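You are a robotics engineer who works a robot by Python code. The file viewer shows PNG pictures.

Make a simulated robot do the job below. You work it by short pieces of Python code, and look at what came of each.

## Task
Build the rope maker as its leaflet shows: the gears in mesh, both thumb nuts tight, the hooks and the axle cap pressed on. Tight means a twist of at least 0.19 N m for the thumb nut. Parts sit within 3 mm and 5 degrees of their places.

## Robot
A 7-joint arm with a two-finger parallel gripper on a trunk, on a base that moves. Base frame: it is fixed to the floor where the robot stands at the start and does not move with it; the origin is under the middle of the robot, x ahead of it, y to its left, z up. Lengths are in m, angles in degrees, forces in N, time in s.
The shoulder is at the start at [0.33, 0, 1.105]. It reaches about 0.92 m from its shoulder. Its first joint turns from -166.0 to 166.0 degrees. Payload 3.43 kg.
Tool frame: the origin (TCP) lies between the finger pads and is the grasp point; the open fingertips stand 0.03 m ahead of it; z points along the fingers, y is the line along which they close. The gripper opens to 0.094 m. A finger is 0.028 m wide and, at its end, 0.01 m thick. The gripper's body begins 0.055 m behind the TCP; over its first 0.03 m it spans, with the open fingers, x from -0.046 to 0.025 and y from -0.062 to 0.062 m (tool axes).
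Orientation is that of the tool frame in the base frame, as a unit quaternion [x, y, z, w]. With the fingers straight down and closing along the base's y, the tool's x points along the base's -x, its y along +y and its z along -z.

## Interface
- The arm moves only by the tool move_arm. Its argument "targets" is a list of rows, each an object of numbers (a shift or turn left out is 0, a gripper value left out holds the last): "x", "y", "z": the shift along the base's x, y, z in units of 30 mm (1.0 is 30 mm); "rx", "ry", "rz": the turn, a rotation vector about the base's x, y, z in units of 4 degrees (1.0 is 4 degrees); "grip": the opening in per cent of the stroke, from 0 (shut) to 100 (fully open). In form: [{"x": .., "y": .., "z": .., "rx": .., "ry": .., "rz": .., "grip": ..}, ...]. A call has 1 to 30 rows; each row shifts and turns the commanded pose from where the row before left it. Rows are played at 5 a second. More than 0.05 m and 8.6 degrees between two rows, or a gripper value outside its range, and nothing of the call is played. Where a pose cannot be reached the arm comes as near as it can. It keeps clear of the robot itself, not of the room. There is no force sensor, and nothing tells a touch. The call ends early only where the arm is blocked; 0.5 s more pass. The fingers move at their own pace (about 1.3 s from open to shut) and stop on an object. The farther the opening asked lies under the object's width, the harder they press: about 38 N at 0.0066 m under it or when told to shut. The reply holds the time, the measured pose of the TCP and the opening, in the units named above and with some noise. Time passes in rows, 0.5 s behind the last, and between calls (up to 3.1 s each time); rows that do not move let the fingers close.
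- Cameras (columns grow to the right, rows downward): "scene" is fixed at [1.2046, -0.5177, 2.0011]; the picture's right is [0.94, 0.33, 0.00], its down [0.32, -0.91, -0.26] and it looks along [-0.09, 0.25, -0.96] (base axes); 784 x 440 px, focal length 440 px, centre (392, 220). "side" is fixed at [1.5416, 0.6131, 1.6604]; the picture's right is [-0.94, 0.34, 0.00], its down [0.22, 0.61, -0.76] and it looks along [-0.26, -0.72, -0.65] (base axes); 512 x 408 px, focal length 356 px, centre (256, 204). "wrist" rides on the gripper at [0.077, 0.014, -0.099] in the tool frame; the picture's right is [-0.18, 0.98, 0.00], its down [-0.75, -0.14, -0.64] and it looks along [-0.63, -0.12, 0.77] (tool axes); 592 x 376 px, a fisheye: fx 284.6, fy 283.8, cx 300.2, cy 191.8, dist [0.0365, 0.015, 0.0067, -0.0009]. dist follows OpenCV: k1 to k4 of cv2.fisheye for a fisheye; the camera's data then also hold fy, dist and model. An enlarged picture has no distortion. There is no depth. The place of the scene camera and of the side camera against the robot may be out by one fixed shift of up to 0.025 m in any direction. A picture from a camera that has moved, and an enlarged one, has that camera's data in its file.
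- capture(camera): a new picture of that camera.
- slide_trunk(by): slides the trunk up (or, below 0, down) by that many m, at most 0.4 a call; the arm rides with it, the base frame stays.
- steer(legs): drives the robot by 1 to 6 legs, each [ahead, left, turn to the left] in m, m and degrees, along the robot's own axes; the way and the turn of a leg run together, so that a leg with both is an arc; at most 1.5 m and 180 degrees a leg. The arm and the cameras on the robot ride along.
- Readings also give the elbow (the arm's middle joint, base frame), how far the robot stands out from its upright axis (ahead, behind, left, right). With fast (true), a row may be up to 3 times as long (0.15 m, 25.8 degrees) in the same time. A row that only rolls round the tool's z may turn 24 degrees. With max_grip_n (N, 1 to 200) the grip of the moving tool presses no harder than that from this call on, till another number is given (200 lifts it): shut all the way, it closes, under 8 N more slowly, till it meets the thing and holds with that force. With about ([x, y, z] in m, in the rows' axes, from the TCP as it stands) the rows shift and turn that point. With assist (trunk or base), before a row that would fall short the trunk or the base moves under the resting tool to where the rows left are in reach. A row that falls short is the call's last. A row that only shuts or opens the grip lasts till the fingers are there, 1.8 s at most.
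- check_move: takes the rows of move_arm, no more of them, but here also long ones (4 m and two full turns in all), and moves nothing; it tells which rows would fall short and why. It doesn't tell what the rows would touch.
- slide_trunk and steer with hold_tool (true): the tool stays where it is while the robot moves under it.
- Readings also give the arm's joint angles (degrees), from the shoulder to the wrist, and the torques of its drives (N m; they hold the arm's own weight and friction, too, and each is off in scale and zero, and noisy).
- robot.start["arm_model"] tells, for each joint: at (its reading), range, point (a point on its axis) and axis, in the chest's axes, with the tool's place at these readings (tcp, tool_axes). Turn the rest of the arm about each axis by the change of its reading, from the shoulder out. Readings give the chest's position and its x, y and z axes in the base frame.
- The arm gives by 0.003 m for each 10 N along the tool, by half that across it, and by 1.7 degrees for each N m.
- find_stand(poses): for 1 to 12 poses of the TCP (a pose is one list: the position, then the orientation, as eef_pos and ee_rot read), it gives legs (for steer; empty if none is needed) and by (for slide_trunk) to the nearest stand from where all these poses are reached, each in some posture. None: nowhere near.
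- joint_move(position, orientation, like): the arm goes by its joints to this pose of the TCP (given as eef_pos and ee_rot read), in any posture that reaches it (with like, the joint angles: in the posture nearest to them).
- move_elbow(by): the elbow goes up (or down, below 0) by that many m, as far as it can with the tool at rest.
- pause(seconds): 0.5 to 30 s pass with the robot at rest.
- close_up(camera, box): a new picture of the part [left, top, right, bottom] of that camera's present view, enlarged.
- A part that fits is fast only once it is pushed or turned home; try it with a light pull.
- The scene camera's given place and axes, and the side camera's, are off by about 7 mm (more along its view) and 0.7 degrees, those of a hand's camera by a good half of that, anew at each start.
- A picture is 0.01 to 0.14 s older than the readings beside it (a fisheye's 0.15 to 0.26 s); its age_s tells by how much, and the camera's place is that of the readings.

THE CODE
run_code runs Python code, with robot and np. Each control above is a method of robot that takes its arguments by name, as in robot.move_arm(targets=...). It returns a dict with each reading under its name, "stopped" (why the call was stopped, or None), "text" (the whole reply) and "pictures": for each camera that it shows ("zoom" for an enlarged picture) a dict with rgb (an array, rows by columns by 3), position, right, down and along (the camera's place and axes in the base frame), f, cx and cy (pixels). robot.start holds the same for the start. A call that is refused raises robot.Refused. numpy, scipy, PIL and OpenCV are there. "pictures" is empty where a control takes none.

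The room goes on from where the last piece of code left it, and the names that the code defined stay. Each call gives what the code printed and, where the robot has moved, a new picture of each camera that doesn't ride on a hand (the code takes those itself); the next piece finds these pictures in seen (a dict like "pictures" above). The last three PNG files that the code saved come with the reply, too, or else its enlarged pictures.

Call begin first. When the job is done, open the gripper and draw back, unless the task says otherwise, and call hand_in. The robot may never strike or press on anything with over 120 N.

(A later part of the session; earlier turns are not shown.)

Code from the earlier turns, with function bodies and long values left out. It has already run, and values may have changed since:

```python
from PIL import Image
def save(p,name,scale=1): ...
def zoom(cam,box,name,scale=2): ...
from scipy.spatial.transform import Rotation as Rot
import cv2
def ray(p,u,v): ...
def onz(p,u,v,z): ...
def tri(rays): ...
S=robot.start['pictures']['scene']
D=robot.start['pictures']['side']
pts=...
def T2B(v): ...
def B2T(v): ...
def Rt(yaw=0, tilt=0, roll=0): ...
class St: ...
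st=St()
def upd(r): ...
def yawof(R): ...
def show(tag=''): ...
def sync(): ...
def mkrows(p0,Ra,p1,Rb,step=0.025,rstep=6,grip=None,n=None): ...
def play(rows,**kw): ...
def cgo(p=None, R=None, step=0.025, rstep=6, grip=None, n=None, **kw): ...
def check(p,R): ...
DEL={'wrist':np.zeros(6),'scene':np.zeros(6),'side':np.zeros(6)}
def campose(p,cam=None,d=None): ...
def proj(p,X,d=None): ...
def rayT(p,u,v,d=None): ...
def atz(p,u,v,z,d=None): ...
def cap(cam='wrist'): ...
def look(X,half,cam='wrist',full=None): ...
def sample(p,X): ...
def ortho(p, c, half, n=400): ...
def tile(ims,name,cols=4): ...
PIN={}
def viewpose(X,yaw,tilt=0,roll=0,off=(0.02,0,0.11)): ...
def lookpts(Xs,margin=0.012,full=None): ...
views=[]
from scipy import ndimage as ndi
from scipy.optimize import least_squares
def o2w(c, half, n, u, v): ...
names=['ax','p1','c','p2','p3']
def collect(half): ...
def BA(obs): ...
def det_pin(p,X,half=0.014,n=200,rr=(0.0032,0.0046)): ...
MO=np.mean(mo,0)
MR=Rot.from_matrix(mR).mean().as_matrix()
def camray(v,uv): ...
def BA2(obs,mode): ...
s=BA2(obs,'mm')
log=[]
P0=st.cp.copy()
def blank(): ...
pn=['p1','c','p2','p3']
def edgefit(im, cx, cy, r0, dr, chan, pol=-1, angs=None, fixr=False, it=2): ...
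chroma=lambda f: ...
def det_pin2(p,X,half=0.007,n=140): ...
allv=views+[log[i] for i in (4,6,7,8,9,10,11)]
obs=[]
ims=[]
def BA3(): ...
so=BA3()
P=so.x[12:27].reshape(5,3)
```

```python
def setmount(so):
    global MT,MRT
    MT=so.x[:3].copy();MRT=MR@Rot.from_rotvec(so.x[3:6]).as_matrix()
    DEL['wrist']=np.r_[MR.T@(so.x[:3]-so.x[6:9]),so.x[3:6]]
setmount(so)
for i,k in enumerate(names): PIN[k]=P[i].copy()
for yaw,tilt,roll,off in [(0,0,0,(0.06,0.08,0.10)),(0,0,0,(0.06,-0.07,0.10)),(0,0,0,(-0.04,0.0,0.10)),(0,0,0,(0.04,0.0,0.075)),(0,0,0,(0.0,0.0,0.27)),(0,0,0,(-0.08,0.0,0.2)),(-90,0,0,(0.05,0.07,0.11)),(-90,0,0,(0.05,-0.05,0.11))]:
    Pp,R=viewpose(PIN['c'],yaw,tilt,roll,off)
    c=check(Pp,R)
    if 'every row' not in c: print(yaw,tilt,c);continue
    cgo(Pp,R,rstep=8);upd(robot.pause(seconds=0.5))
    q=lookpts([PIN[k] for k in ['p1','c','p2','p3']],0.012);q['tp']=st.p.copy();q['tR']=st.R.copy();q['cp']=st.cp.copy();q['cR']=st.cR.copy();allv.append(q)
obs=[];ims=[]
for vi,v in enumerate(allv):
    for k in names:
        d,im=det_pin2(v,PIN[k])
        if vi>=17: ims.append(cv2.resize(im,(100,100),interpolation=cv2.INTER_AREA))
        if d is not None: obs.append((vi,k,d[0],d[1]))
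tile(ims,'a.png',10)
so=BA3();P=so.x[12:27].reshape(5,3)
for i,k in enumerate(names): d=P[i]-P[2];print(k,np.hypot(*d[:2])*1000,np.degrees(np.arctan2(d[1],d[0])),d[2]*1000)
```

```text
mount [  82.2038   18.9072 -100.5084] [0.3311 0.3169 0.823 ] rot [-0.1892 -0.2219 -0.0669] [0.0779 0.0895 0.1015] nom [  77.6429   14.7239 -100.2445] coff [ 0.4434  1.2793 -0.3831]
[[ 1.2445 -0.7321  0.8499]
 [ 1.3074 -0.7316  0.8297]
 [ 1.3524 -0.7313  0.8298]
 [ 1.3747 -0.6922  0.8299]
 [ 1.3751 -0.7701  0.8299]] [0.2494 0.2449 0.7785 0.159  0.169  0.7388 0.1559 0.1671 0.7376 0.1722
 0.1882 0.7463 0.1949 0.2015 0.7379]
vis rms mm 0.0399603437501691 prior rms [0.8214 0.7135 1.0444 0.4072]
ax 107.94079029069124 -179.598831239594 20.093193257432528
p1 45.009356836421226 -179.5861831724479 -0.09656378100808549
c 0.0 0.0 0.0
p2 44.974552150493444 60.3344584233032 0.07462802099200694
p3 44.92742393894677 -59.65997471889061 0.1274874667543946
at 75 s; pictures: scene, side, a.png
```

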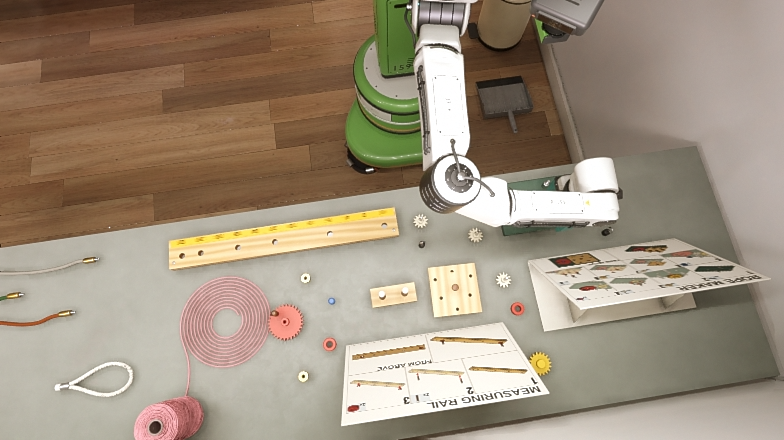

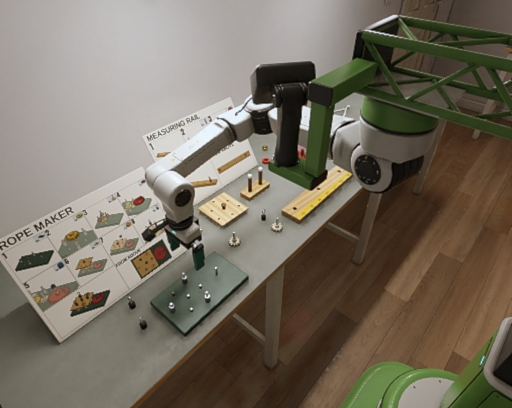

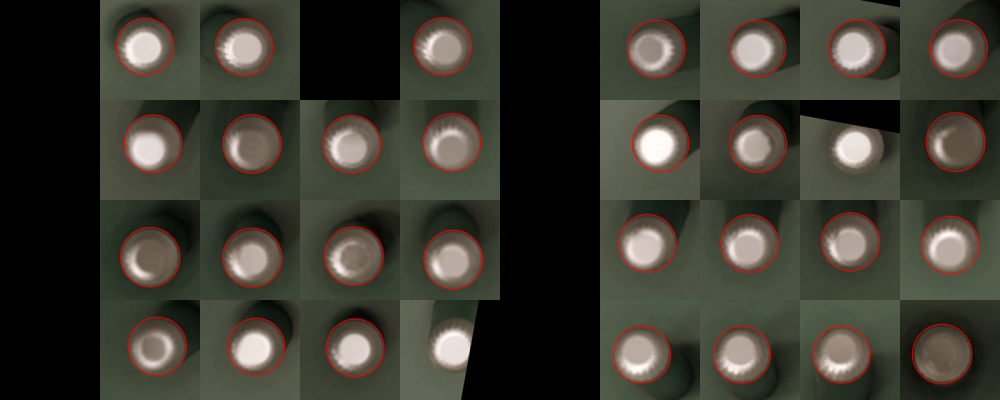

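```python
setmount(so);MN=so.x[6:9].copy()
_campose=campose
def campose(p,cam=None,d=None):
    if d is None and 'o' in p: return p['o'],p['M']
    return _campose(p,cam,d)
V=so.x[27:].reshape(-1,6)
for v,vv in zip(allv,V):
    tR=Rot.from_rotvec(vv[3:]).as_matrix()@_campose(v,d=np.zeros(6))[1]@MR.T
    v['o']=vv[:3]+tR@MT;v['M']=tR@MRT
BC=P[2].copy();BTH=0.38
def bp(r,ang,z): a=np.radians(ang+BTH);return np.array([BC[0]+r*np.cos(a),BC[1]+r*np.sin(a),z])
PZ=0.8298
PIN.update(c=bp(0,0,PZ),p1=bp(.045,180,PZ),p2=bp(.045,60,PZ),p3=bp(.045,-60,PZ),ax=bp(.108,180,PZ+0.020))
def elev(p,c,hw,z0,z1,ppm=8,grid=True):
    # picture sampled on the vertical plane through c that faces the camera; z up
    o,M=campose(p);h=o[:2]-np.array(c[:2]);h/=np.linalg.norm(h);rt=np.array([-h[1],h[0],0])
    nx=int(2*hw*1000*ppm);nz=int((z1-z0)*1000*ppm)
    u=(np.arange(nx)+0.5-nx/2)/ppm/1000;zz=z1-(np.arange(nz)+0.5)/ppm/1000
    X=np.array([c[0],c[1],0])+u[None,:,None]*rt+zz[:,None,None]*np.array([0,0,1.])
    im=sample(p,X).copy()
    if grid:
        for k in range(int(np.ceil(z0*1000)),int(z1*1000)+1):
            y=int(round((z1*1000-k)*ppm));L=14 if k%5==0 else 5
            cv2.line(im,(0,y),(L,y),(0,255,255),1);cv2.line(im,(nx-L,y),(nx,y),(0,255,255),1)
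            if k%5==0: cv2.putText(im,str(k),(16,y+4),0,0.38,(0,255,255),1,cv2.LINE_AA)
        for k in range(-int(hw*1000),int(hw*1000)+1):
            x=int(round(nx/2+k*ppm));cv2.line(im,(x,nz-(12 if k%5==0 else 4)),(x,nz),(0,255,255),1)
        for y in range(0,nz,8): im[y:y+2,nx//2]=(255,0,0)
    return im
def gam(im,g=0.7): return (255*(im/255.)**g).astype(np.uint8)
# post positions
def marks(im,c,half,step=0.005):
    im=im.copy();n=im.shape[0];s_=2*half/n
    for k in range(-int(half/step),int(half/step)+1):
        x=int(round(n/2+k*step/s_));L=10 if k%2==0 else 5
        cv2.line(im,(x,0),(x,L),(0,255,255),1);cv2.line(im,(0,x),(L,x),(0,255,255),1)
    cv2.drawMarker(im,(n//2,n//2),(255,0,0),cv2.MARKER_CROSS,10,1);return im
ims=[]
for nm,ang in [('sf',120),('sb',-120),('sr',0)]:
    for vi in ([0,2,4,6] if nm!='sr' else [0,2,7,9]):
        ims.append(gam(marks(ortho(allv[vi],bp(0.054,ang,0.855),0.016,240),None,0.016)))
tile(ims,'a.png',4)
tile([gam(elev(allv[3],PIN[k],0.014,0.81,0.86)) for k in ['p1','c','ax']]+[gam(elev(allv[18],PIN[k],0.014,0.81,0.86)) for k in ['p1','c']],'b.png',5)
```

```text
at 75 s; pictures: a.png, b.png
```

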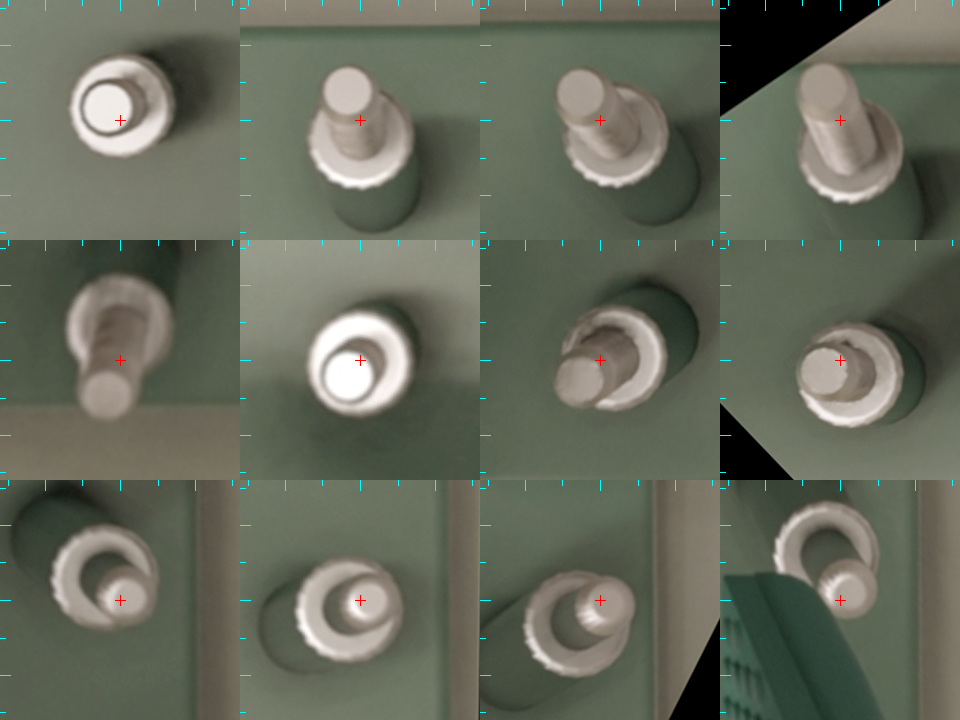

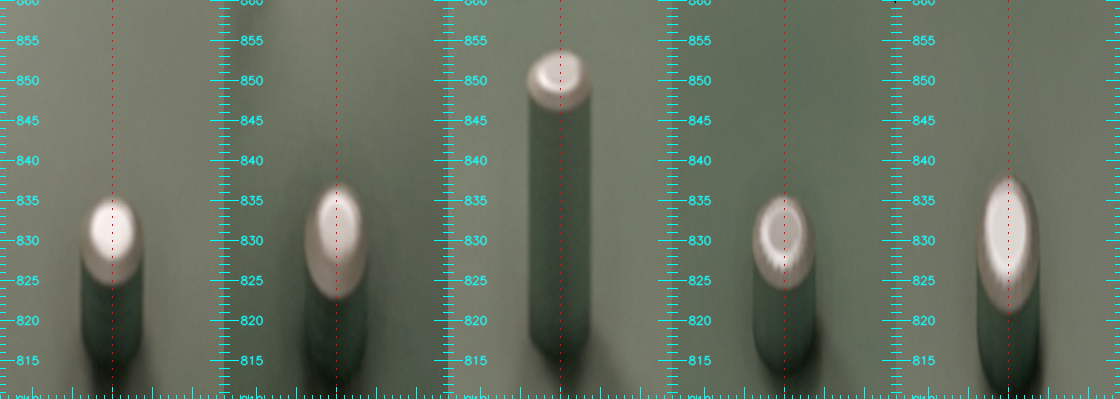

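```python
def tri_o(vs,c,half,n,pxs):
    rs=[]
    for v,(u,w) in zip(vs,pxs):
        X=o2w(c,half,n,u-0.5,w-0.5);o=campose(v)[0];d=X-o;rs.append((o,d/np.linalg.norm(d)))
    x,res=tri(rs);return x,np.round(np.array(res)*1000,2)
for nm,ang,vs,top,sh in [('sf',120,[0,2,4,6],[(107,107),(109,91),(100,97),(107,91)],[(123,106),(122,137),(136,134),(131,150)]),('sb',-120,[0,2,4,6],[(107,156),(109,135),(100,140),(105,132)],[(120,86),(120,123),(134,117),(130,134)]),('sr',0,[0,2,7,9],[(125,117),(128,122),(127,123),(127,111)],[(104,97),(109,130),(97,143),(106,73)])]:
    for px in (top,sh):
        x,res=tri_o([allv[i] for i in vs],bp(0.054,ang,0.855),0.016,240,px);d=x-BC;print(nm,x,res,np.hypot(*d[:2]),np.degrees(np.arctan2(d[1],d[0]))-BTH)
st.offs=[so.x[9:12].copy()]*8
def coff(): return np.mean(st.offs[-24:],0) if len(st.offs) else np.zeros(3)
def snap():
    # full wrist picture with best pose estimate
    f=cap();o,M=_campose(f,d=np.zeros(6));tR=M@MR.T;tc=o-tR@MN
    m=(tc+st.p)/2
    key=tuple(np.round(st.p,4))
    if getattr(st,'lastkey',None)!=key and not getattr(st,'contact',False) and np.linalg.norm(m-st.cp-coff())<0.003: st.offs.append(m-st.cp)
    st.lastkey=key
    tp=m if getattr(st,'contact',False) else 0.47*m+0.53*(st.cp+coff())
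    f['tp']=tp;f['tR']=tR;f['o']=tp+tR@MT;f['M']=tR@MRT;f['meas']=m;st.full=f;st.tp=tp;st.tR=tR
    return f
def zoomat(Xs,margin=0.012,f=None):
    f=f or st.full;q=lookpts(np.atleast_2d(Xs),margin,f)
    for k in ('tp','tR','o','M'): q[k]=f[k]
    return q
def go(p=None,R=None,settle=True,**kw):
    r=cgo(None if p is None else np.array(p,float)-coff(),R,**kw)
    return r
cgo([1.25,-0.76,0.98],Rt(-45));go([1.07,-0.86,0.96],Rt(0));show();f=snap();save(f,'a.png',1.5)
v1=f
```

```text
sf [ 1.324  -0.6829  0.8596] [0.12 0.41 0.36 0.37] 0.05611496343762582 120.04915806708998
sf [ 1.3243 -0.6831  0.8431] [0.05 0.06 0.11 0.1 ] 0.05586147282133322 119.86928652168693
sb [ 1.3248 -0.7798  0.8607] [0.14 0.23 0.11 0.22] 0.055877264272474116 -120.0776910839148
sb [ 1.3246 -0.7799  0.8429] [0.08 0.08 0.11 0.12] 0.05594456184415315 -120.17397411724389
sr [ 1.408  -0.7309  0.8531] [0.29 0.09 0.2  0.14] 0.055563228315727936 0.012761966118650603
sr [ 1.4083 -0.7309  0.843 ] [0.18 0.1  0.07 0.1 ] 0.05590396935057368 0.07464088952419623
 t 79.2 p [ 1.0698 -0.86    0.9612] yaw 0.43 z-ax [ 0.0031  0.0065 -1.    ] open 0.0941 q [  43.8   92.9 -105.9   99.1  -89.1   73.9 -125.7] stopped None
at 79 s; pictures: scene, side, a.png
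```

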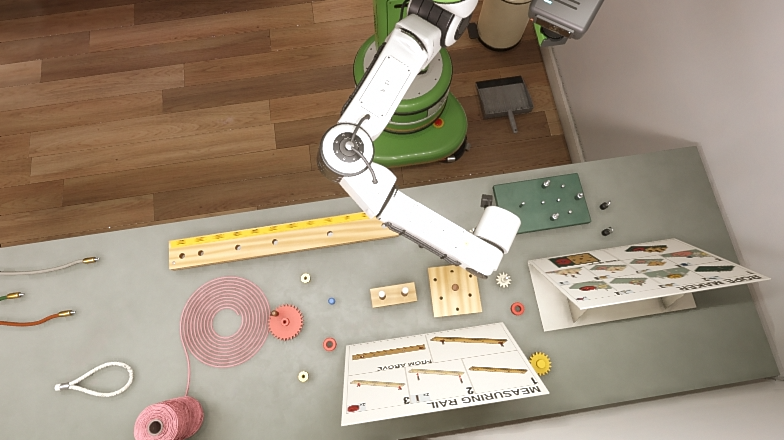

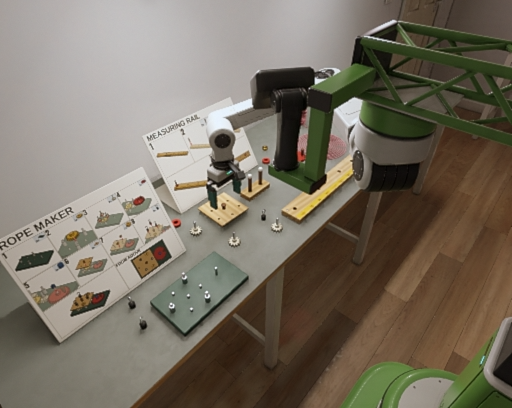

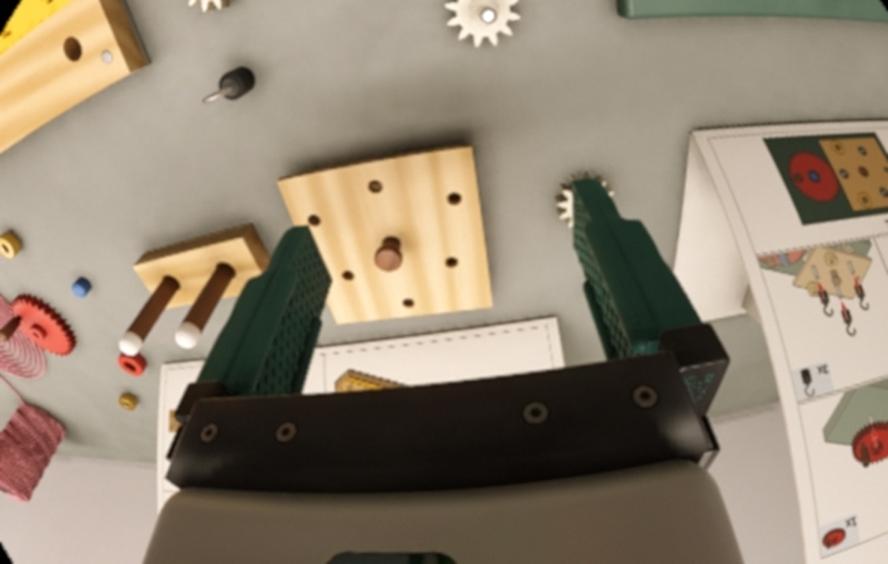

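```python
def fpx(f,u,v,z,sc=1.5): return atz(f,u/sc,v/sc,z)
PL=fpx(v1,385,238,0.806);HK1=fpx(v1,237,82,0.81);PN2=fpx(v1,483,10,0.812);PN3=fpx(v1,587,200,0.812);PN1=fpx(v1,207,-12,0.812)
print(PL,HK1,PN1,PN2,PN3)
Z={}
Z['pl1']=zoomat(PL,0.075)
go([1.02,-0.80,0.93],Rt(0));f=snap();Z['hk1a']=zoomat(HK1+[0,0,0.015],0.03);Z['pn2a']=zoomat(PN2+[0,0,0.015],0.035);Z['pn1a']=zoomat(PN1+[0,0,0.015],0.035);Z['pl2']=zoomat(PL,0.075)
go([1.02,-0.80,0.93],Rt(-90),rstep=8);f=snap();save(f,'a.png',1.5)
go([1.0,-0.78,0.93],Rt(-90));f=snap();Z['hk1b']=zoomat(HK1+[0,0,0.015],0.03);Z['pn2b']=zoomat(PN2+[0,0,0.015],0.035);Z['pn1b']=zoomat(PN1+[0,0,0.015],0.035)
tile([cv2.resize(Z[k]['rgb'],(400,400),interpolation=cv2.INTER_AREA) for k in ['pn1a','pn2a','hk1a','pn1b','pn2b','hk1b']],'b.png',3)
```

```text
[ 1.0117 -0.9329  0.806 ] [ 0.9516 -0.7999  0.81  ] [ 0.9547 -0.7404  0.812 ] [ 1.1026 -0.794   0.812 ] [ 1.1546 -0.9228  0.812 ]
at 84 s; pictures: scene, side, a.png, b.png
```

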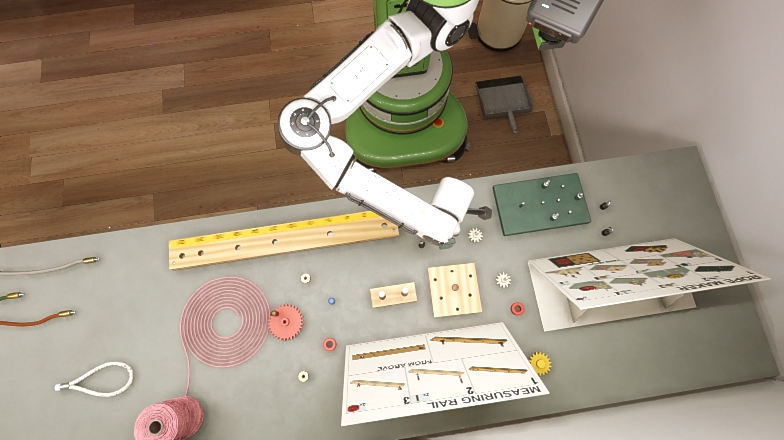

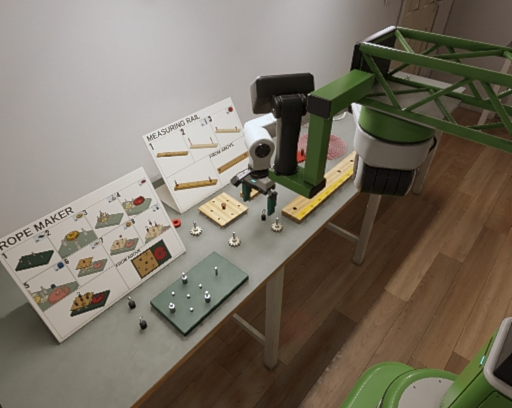

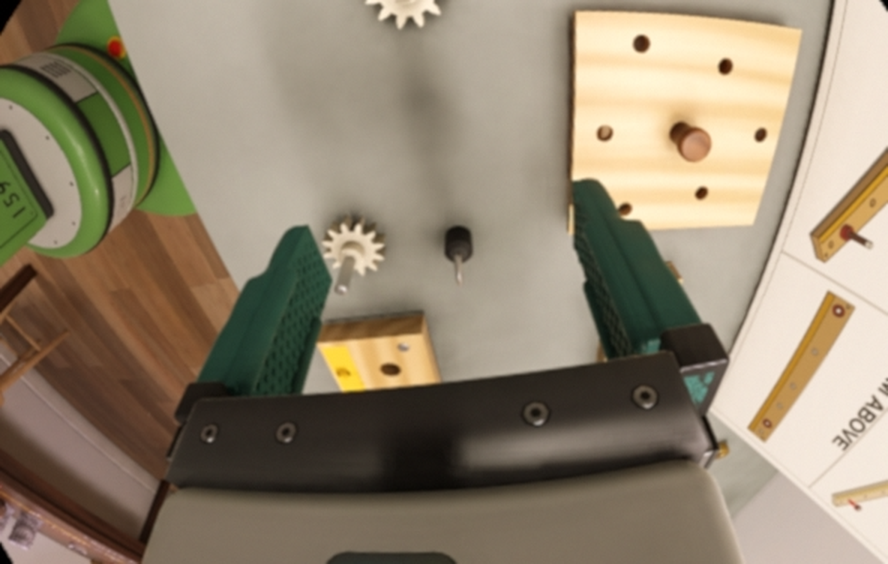

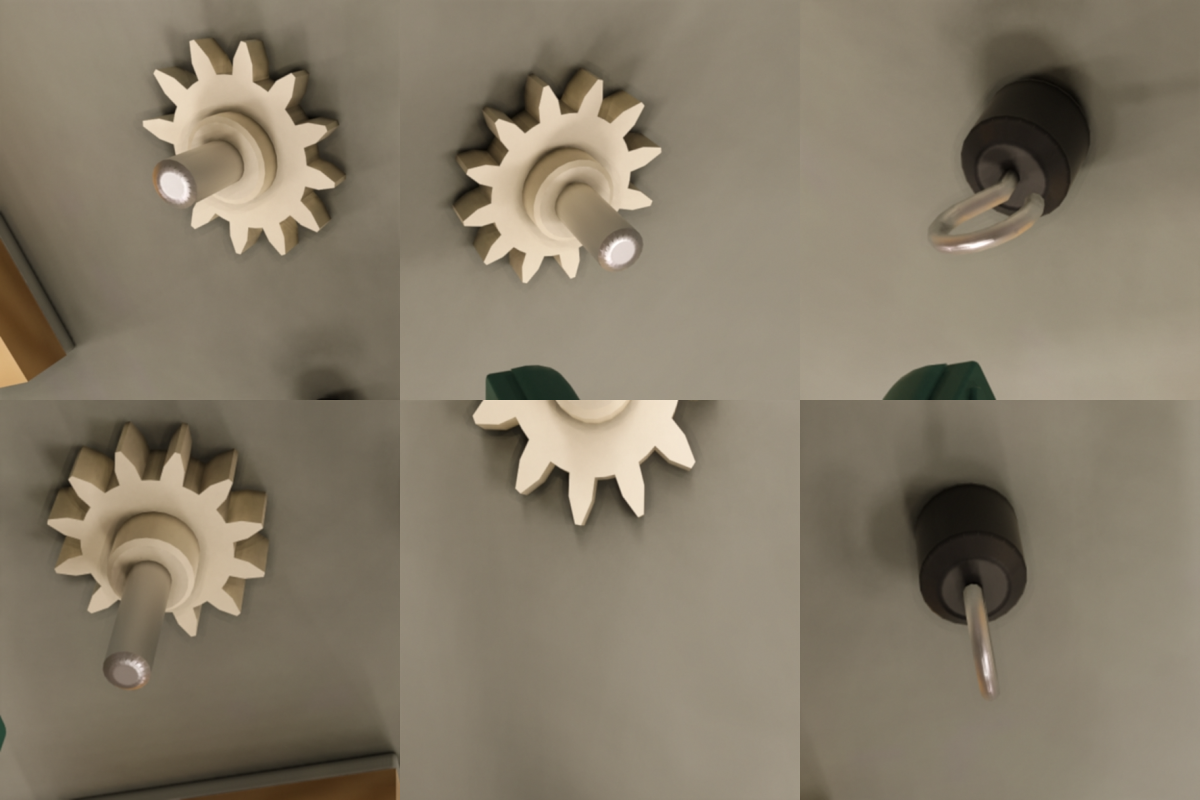

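```python
k=592/400
x,res=tri([rayT(Z['pn1a'],174*k,185*k),rayT(Z['pn1b'],125*k,272*k)]);print('spindle top',x,res);PN1=x.copy()
# tooth tips
for a,b in [((193,41),(264,174)),((244,42),(264,127)),((301,73),(232,81)),((327,124),(175,56)),((336,180),(118,54)),((318,231),(71,77)),((285,253),(49,123)),((239,253),(56,172))]:
    x,res=tri([rayT(Z['pn1a'],a[0]*k,a[1]*k),rayT(Z['pn1b'],b[0]*k,b[1]*k)]);print(x,np.round(res[0]*1000,2),np.hypot(*(x-PN1)[:2]))
x,res=tri([rayT(Z['hk1a'],(1010-800)*k,178*k),rayT(Z['hk1b'],(973-800)*k,188*k)]);print('hook top',x,res);HK1=x.copy()
tile([elev(Z['pn1a'],PN1,0.024,0.78,0.87,6),elev(Z['pn1b'],PN1,0.024,0.78,0.87,6),gam(elev(Z['hk1a'],HK1,0.024,0.78,0.87,6)),gam(elev(Z['hk1b'],HK1,0.024,0.78,0.87,6))],'a.png',4)
```

```text
spindle top [ 0.9581 -0.7299  0.8495] [0.000158857686459561, 0.00015885768645956493]
[ 0.9186 -0.7199  0.738 ] 17.3 0.04077186513769153
[ 0.9333 -0.7232  0.741 ] 17.71 0.025729842120778487
[ 0.9529 -0.7274  0.7577] 12.58 0.005844899641413187
[ 0.9697 -0.7312  0.789 ] 3.99 0.011659694783851418
[ 0.9846 -0.7355  0.8291] 2.54 0.02707587205061123
[ 0.9919 -0.7381  0.8602] 7.18 0.034780671121755855
[ 0.9914 -0.738   0.8749] 8.53 0.03425412174105559
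[ 0.9844 -0.7366  0.8759] 8.53 0.02707310226875007
hook top [ 0.9506 -0.797   0.8175] [0.0003084575380416352, 0.00030845753804136265]
at 84 s; pictures: a.png
```

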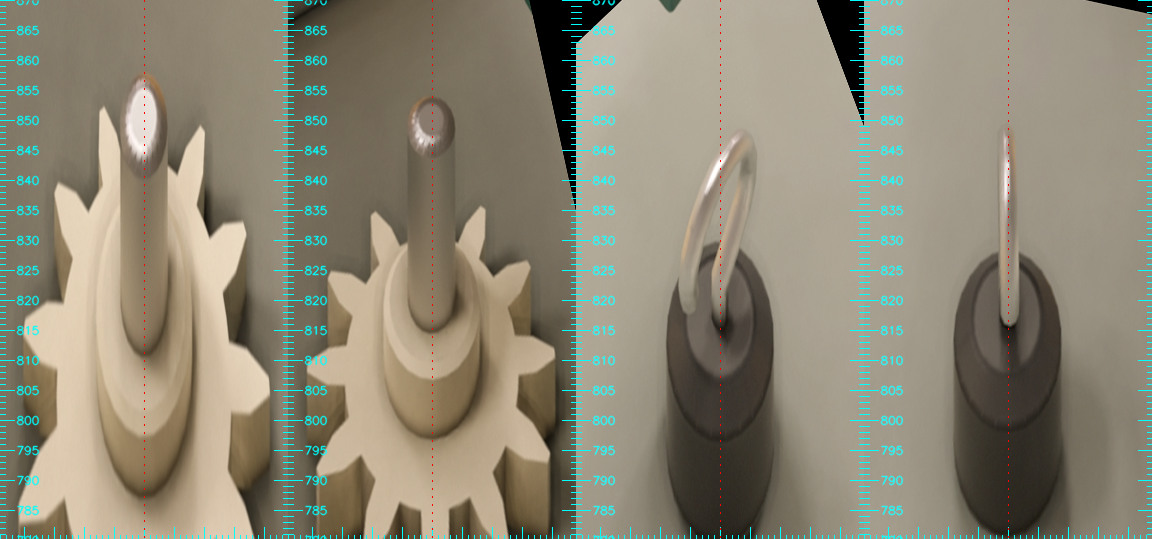

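```python
tile([marks(ortho(Z[k],[PN1[0],PN1[1],0.8095],0.025,500),None,0.025) for k in ['pn1a','pn1b']],'a.png',2)
tile([marks(ortho(Z[k],[PL[0],PL[1],0.805],0.085,510),None,0.085,0.01) for k in ['pl1','pl2']],'b.png',2)
```

```text
at 84 s; pictures: a.png, b.png
```

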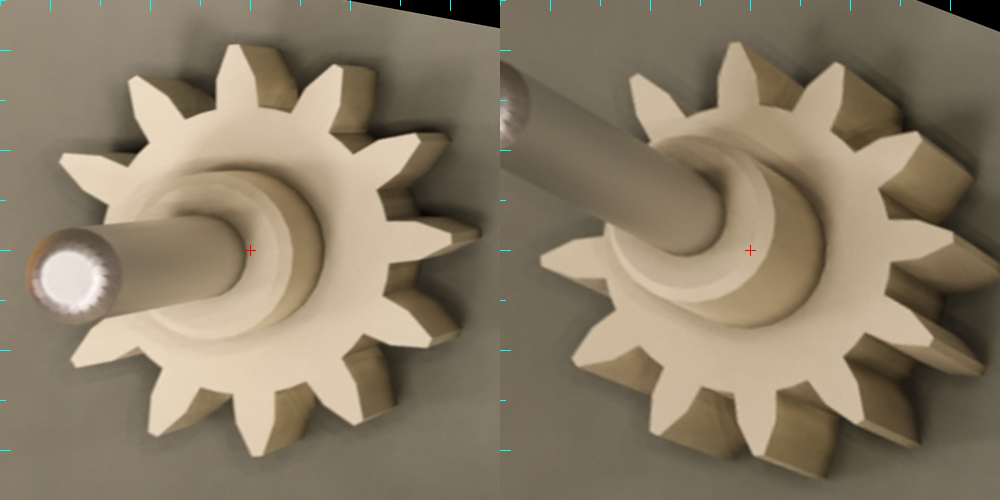

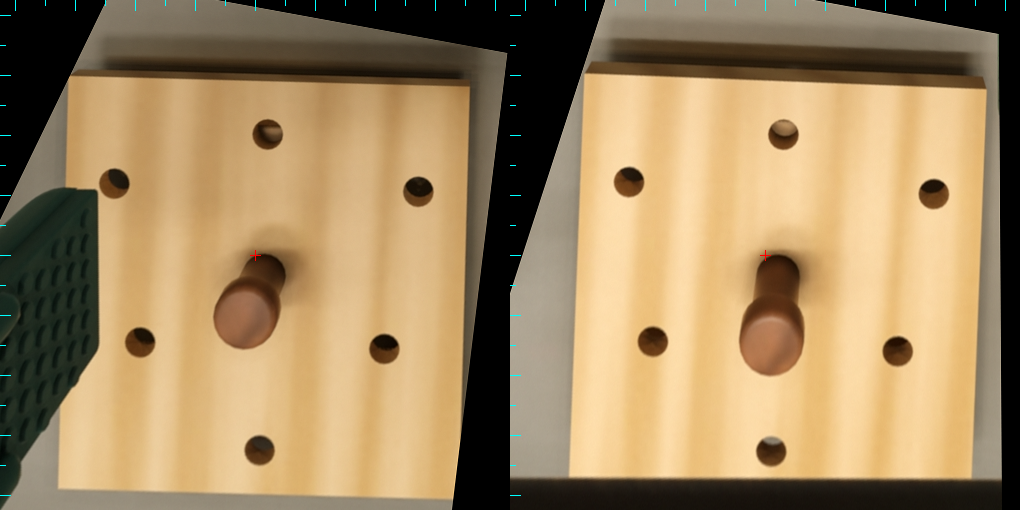

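```python
H={}
for nm,a,b in [('p1',(268,134),(783,134)),('sA',(114,183),(629,182)),('sB',(418,191),(934,194)),('pA',(140,342),(653,341)),('pB',(384,349),(898,351)),('sr',(260,450),(771,451)),('knob',(244,319),(771,346))]:
    x,res=tri_o([Z['pl1'],Z['pl2']],[PL[0],PL[1],0.805],0.085,510,[a,(b[0]-510,b[1])]);H[nm]=x;print(nm,x,res)
print(np.linalg.norm(H['sA']-H['sB']),np.linalg.norm(H['pA']-H['pB']))
go([1.02,-0.76,0.93],Rt(0),rstep=8)
Pp,R=viewpose([1.015,-0.94,0.81],0,-30,0,(0.0,0,0.10));print(Pp,R[:,2]);print(check(Pp,R))
go(Pp,R);show();f=snap();Z['pl3']=zoomat([1.015,-0.92,0.815],0.075);save(Z['pl3'],'a.png',1.5)
```

```text
p1 [ 1.0174 -0.8909  0.8078] [0.65 0.65]
sA [ 0.9664 -0.9074  0.807 ] [0.69 0.69]
sB [ 1.0669 -0.9085  0.8103] [0.54 0.54]
pA [ 0.9743 -0.9608  0.8061] [0.43 0.43]
pB [ 1.0555 -0.9614  0.8085] [0.38 0.38]
sr [ 1.0138 -0.9968  0.8062] [0.07 0.07]
knob [ 1.016  -0.9373  0.8293] [0.42 0.42]
0.100615376066732 0.08122428507602868
[ 1.015  -0.89    0.8966] [ 0.    -0.5   -0.866]
every row is in reach
 t 88.4 p [ 1.0141 -0.8906  0.8975] yaw 0.21 z-ax [ 0.0053 -0.4972 -0.8676] open 0.0941 q [  53.2   90.7 -112.4  112.1 -129.    57.  -105.5] stopped None
at 88 s; pictures: scene, side, a.png
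```

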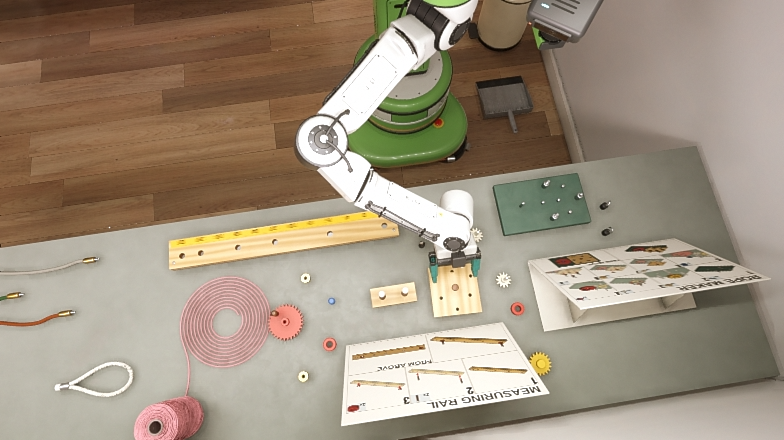

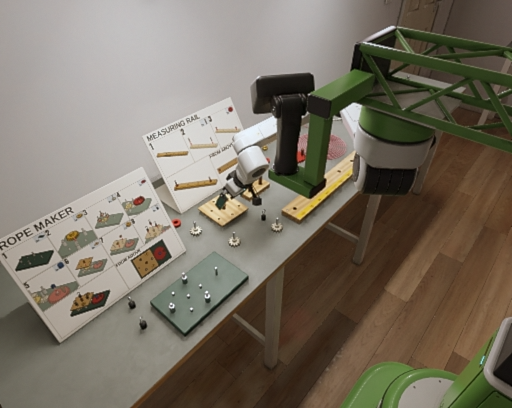

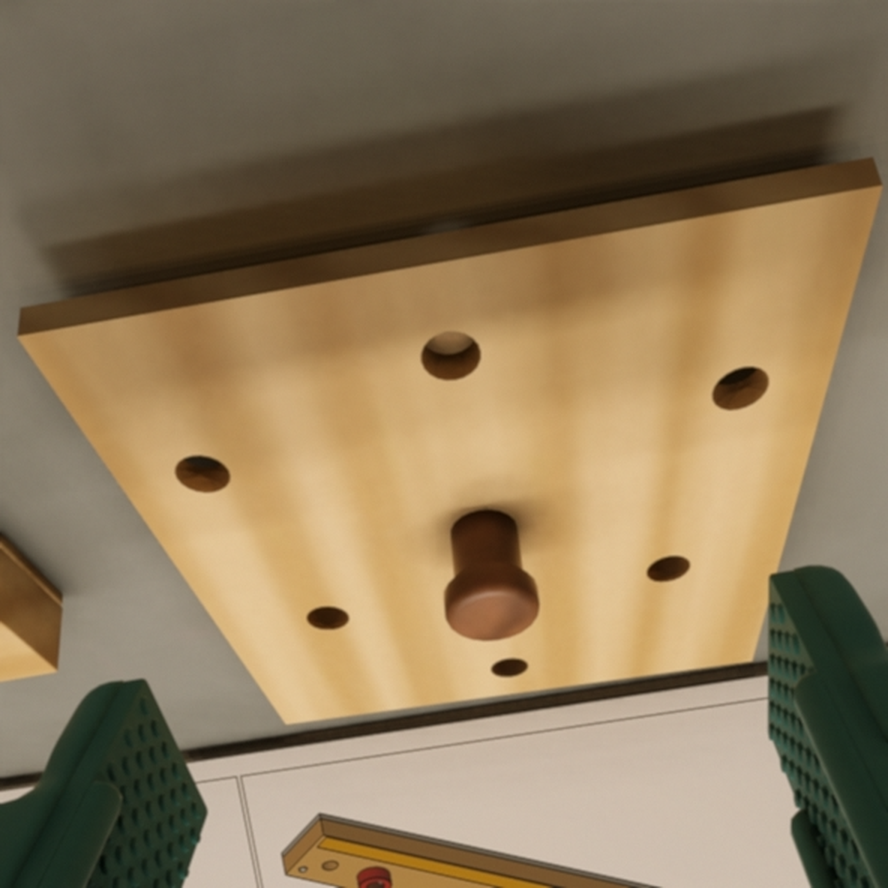

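```python
def rest(t=0.5):
    upd(robot.pause(seconds=t));return snap()
rest();Z['pl3']=zoomat([1.015,-0.92,0.815],0.075)
go([1.015,-0.91,0.93],Rt(0));rest();Z['pl1']=zoomat([1.015,-0.935,0.81],0.075)
go([1.0,-0.86,0.93],Rt(-70),rstep=8);rest();Z['pl2']=zoomat([1.015,-0.935,0.81],0.075);show()
tile([marks(ortho(Z[k],[1.015,-0.938,0.806],0.075,400),None,0.075,0.01) for k in ['pl1','pl2','pl3']],'a.png',3)
```

```text
t 93.5 p [ 0.9994 -0.8607  0.9312] yaw -69.97 z-ax [ 0.002  -0.0001 -1.    ] open 0.0941 q [  50.2   96.6 -113.2   98.7  -86.5   66.1  -63.7] stopped None
at 93 s; pictures: scene, side, a.png
```

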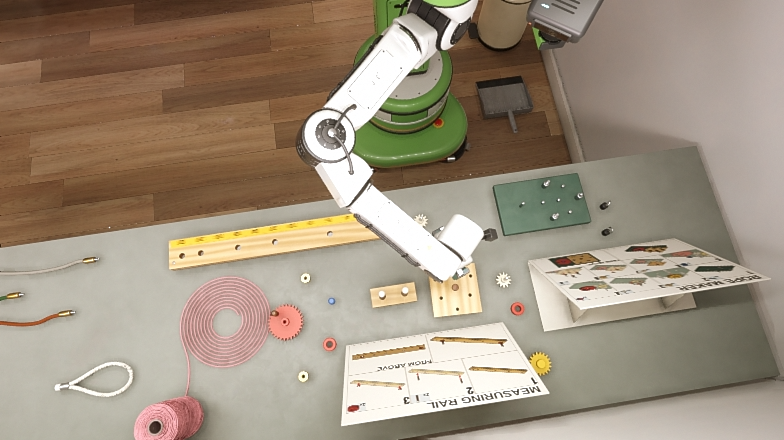

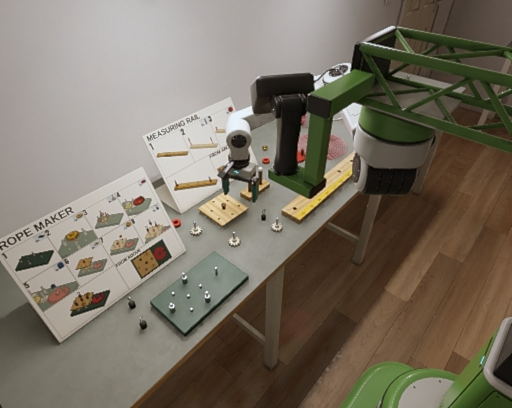

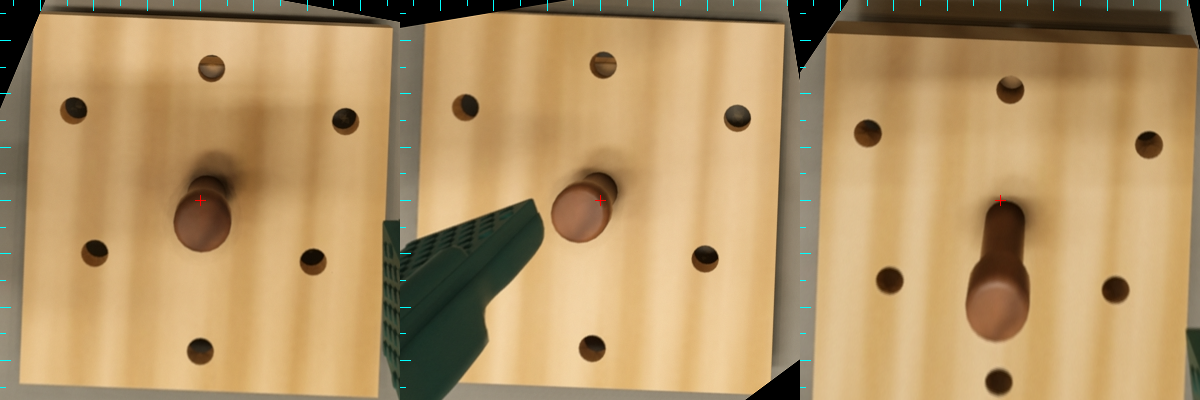

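```python
for nm,px in [('p1',[(211.5,68),(603.5,65),(1010.5,90)]),('sA',[(74,110),(465.5,108),(868,133)]),('sB',[(345.5,121),(737.5,118),(1149,145)]),('pA',[(94.5,253),None,(889.5,280)]),('pB',[(313,261.5),(705,258.5),(1115.5,290)]),('sr',[(200.5,351),(592,348.5),(999,381.5)]),('knob',[(202.5,224),(578,214),(997,312)])]:
    vs=[Z[k] for k,a in zip(['pl1','pl2','pl3'],px) if a];pp=[(a[0]-400*i,a[1]) for i,a in enumerate(px) if a]
    x,res=tri_o(vs,[1.015,-0.938,0.806],0.075,400,pp);H[nm]=x;print(nm,x,res)
print(np.linalg.norm(H['sA']-H['sB']),np.linalg.norm(H['pA']-H['pB']))
go([1.02,-0.76,0.93],Rt(0),rstep=8)
Pp,R=viewpose([1.015,-0.94,0.80],0,-48,0,(0.0,0,0.10));print(Pp,Pp+R@MT,R[:,2]);print(check(Pp,R))
sc1=look(H['p1'],0.2,'scene');sd1=look(H['p1'],0.12,'side');save(sd1,'a.png',2)
```

```text
p1 [ 1.0201 -0.8852  0.8184] [0.04 0.12 0.1 ]
sA [ 0.9712 -0.9004  0.8179] [0.2  0.33 0.18]
sB [ 1.0675 -0.9041  0.8183] [0.1  0.06 0.05]
pA [ 0.9785 -0.9513  0.8175] [0.07 0.07]
pB [ 1.056  -0.954   0.8181] [0.07 0.12 0.06]
sr [ 1.016  -0.986   0.8177] [0.13 0.31 0.19]
knob [ 1.0183 -0.9296  0.839 ] [0.23 0.34 0.19]
0.09642687096430984 0.07760490623504356
[ 1.015  -0.8657  0.8669] [ 1.0339 -0.736   0.8731] [ 0.     -0.7431 -0.6691]
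every row is in reach
at 96 s; pictures: scene, side, a.png
```

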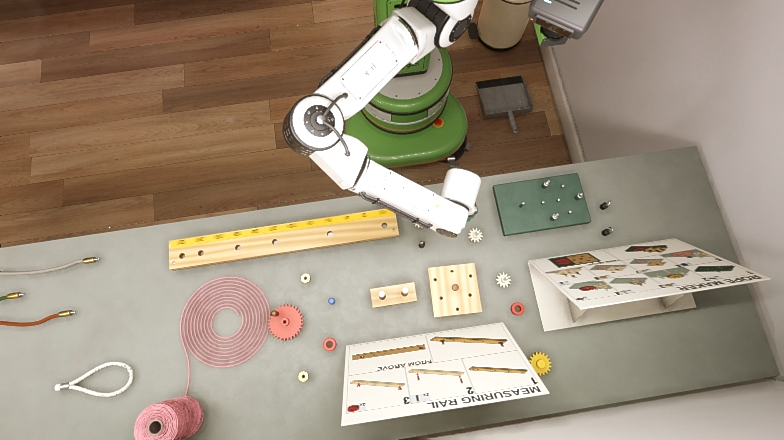

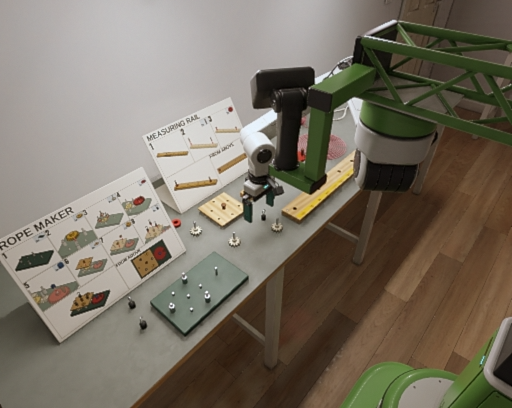

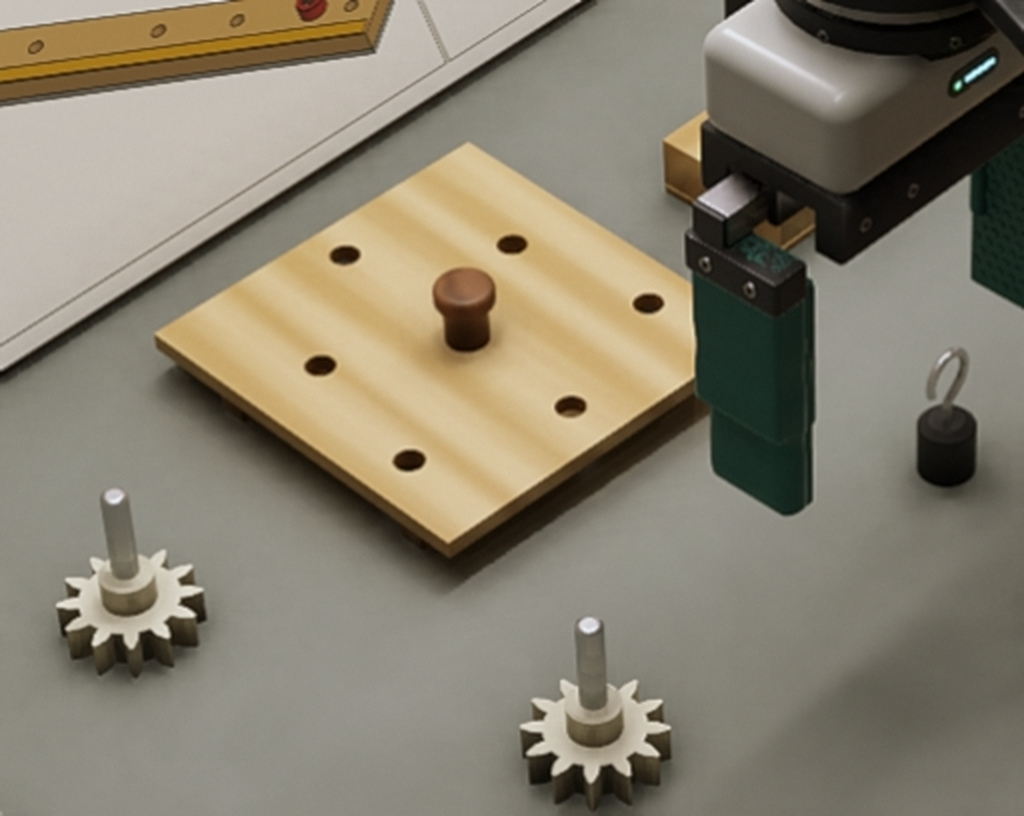

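```python
def zf(cam,box):
    p=robot.close_up(camera=cam,box=box)['pictures']['zoom'];p['cam']=cam;return p
zA=zf('scene',[470,160,630,250]);zB=zf('scene',[360,200,560,330])
top=lambda k:PIN[k]+[0,0,0.0015]
PIN.update(sf=bp(.056,120,0.860),sb=bp(.056,-120,0.860),sr=bp(.056,0,0.853))
data=[(zA,(394,317),top('ax')),(zA,(540,308),top('p1')),(zA,(655,291),top('c')),(zA,(686,187),top('p2')),(zA,(737,379),top('p3')),(zA,(579,156),PIN['sf']),(zA,(644,400),PIN['sb']),(zA,(820,251),PIN['sr'])]
data+=[(zB,uv,H[k]) for k,uv in [('p1',(547,363)),('sA',(462,405)),('sB',(642,385)),('pA',(492,498)),('pB',(639,482)),('sr',(575,554))]]+[(zB,(391,89),PN1)]
def calib(cam,data,sc):
    def res(d): return np.r_[np.concatenate([(proj(p,X,d)-np.array(uv)/sc)/0.8 for p,uv,X in data]),d[:3]/0.015,d[3:]/np.radians(0.7)]
    s=least_squares(res,np.zeros(6),x_scale=0.001);DEL[cam]=s.x;print(cam,s.x[:3]*1000,np.degrees(s.x[3:]),np.round(s.fun[:-6]*0.8,1))
calib('scene',data,1.5)
zC=zf('side',[140,245,255,337]);save(zC,'a.png',2)
pts2={k:atz(S,*v,0.80) for k,v in pts.items()}
for k,v in pts2.items(): print(k,v)
```

```text
scene [14.4396  4.382  -9.9954] [-0.1632  0.0584 -0.3408] [ 0.6 -0.6  0.2 -0.3 -0.2 -0.4 -0.1 -0.   0.6 -0.4 -0.4  0.8 -0.9  0.8
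  0.1  0.2  0.6  0.3  0.4  0.  -0.3  0.1  0.5  0.4 -0.4 -0.2  0.1  0.2
 -0.8 -1. ]
edgeL [-0.2135 -0.6326  0.8   ]
edgeR [ 1.8153 -0.62    0.8   ]
backR [ 1.8107 -1.2807  0.8   ]
backM [ 0.8171 -1.2764  0.8   ]
base1 [ 1.1891 -0.6551  0.8   ]
base2 [ 1.4413 -0.6516  0.8   ]
base3 [ 1.4399 -0.8017  0.8   ]
base4 [ 1.1862 -0.8054  0.8   ]
pinion1 [ 0.959  -0.7275  0.8   ]
pinion2 [ 1.1058 -0.7905  0.8   ]
pinion3 [ 1.1571 -0.9263  0.8   ]
hook1 [ 0.9532 -0.797   0.8   ]
hook2 [ 1.4866 -0.7605  0.8   ]
hook3 [ 1.4714 -0.8359  0.8   ]
plate [ 1.0217 -0.9338  0.8   ]
yellow [ 1.2064 -1.1557  0.8   ]
red [ 0.5584 -0.951   0.8   ]
blue [ 0.685  -0.9137  0.8   ]
nut1 [ 0.6214 -0.8412  0.8   ]
nut2 [ 0.5904 -1.0939  0.8   ]
L1a [ 1.2377 -0.8822  0.8   ]
L1b [ 1.2365 -1.0755  0.8   ]
L1c [ 1.6585 -1.0746  0.8   ]
L1d [ 1.6677 -0.8826  0.8   ]
L2a [ 0.7101 -1.0334  0.8   ]
L2b [ 1.1333 -1.0365  0.8   ]
pegs [ 0.8523 -0.9223  0.8   ]
at 96 s; pictures: a.png
```

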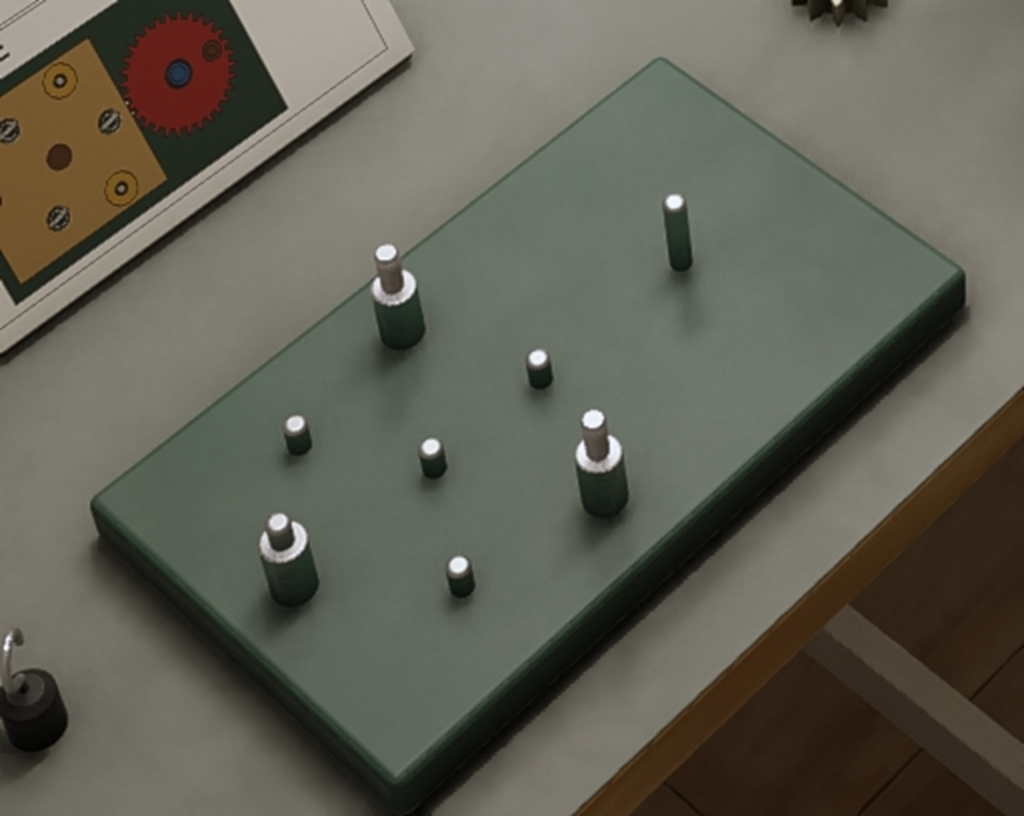

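```python
data=[(zC,(674,201),top('ax')),(zC,(538,357),top('p1')),(zC,(431,446),top('c')),(zC,(459,564),top('p2')),(zC,(295,423),top('p3')),(zC,(593,419),PIN['sf']),(zC,(386,253),PIN['sb']),(zC,(279,522),PIN['sr'])]
data+=[(sd1,uv,H[k]) for k,uv in [('p1',(570,406)),('sA',(648,303)),('sB',(409,460)),('pA',(511,244)),('pB',(320,365)),('sr',(345,255))]]
calib('side',data,2)
for n,a,b in [('L1top_left',(576,308),(142,167)),('L2top_right',(549,393),(139.5,136)),('L2top_left',(341,426),(229,97))]:
    print(n,tri([rayT(S,*a),rayT(D,*b)]))
zY=zf('scene',[470,310,630,400])
for z_ in (0.81,0.82): print(atz(zY,525/1.5,396/1.5,z_),atz(zY,583/1.5,611/1.5,1.056))
YG=atz(zY,525/1.5,396/1.5,0.82)
tile([marks(ortho(zY,[YG[0],YG[1],0.81],0.04,480),None,0.04)],'a.png')
go([1.10,-0.72,1.0],Rt(0));upd(robot.pause(seconds=0.5));show();print(st.elbow)
q1=look(st.p+[0,0,0.15],0.2,'side');q2=look(st.p+[0,0,0.2],0.2,'scene');save(q1,'b.png',1.5);save(q2,'c.png',1)
```

```text
side [-20.066    0.9714 -11.0659] [-0.0084  0.1876  0.39  ] [-0.  -0.1 -0.2 -0.1 -0.1 -0.  -0.2  0.  -0.   0.1  0.3  0.1  0.3  0.3
 -0.3  0.  -0.1 -0.5 -0.7  0.   0.4 -0.6  0.   0.5  0.6 -0.  -0.1  0.3]
L1top_left (array([ 1.231 , -1.0336,  1.0619]), [0.004995657878910026, 0.004995657878909594])
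L2top_right (array([ 1.1322, -1.1888,  1.0662]), [0.004554115434879667, 0.00455411543487911])
L2top_left (array([ 0.7101, -1.187 ,  1.065 ]), [0.0029300527730973447, 0.0029300527730969955])
[ 1.2068 -1.1552  0.81  ] [ 1.1321 -1.1882  1.056 ]
[ 1.2037 -1.1542  0.82  ] [ 1.1321 -1.1882  1.056 ]
 t 97.5 p [ 1.0986 -0.7221  1.0009] yaw -0.08 z-ax [ 0.0017  0.001  -1.    ] open 0.0941 q [  45.3  104.2 -107.2  126.6  -88.2   67.7 -101.1] stopped None
[ 0.7933 -0.6856  1.3303]
at 98 s; pictures: scene, side, a.png, b.png, c.png
```

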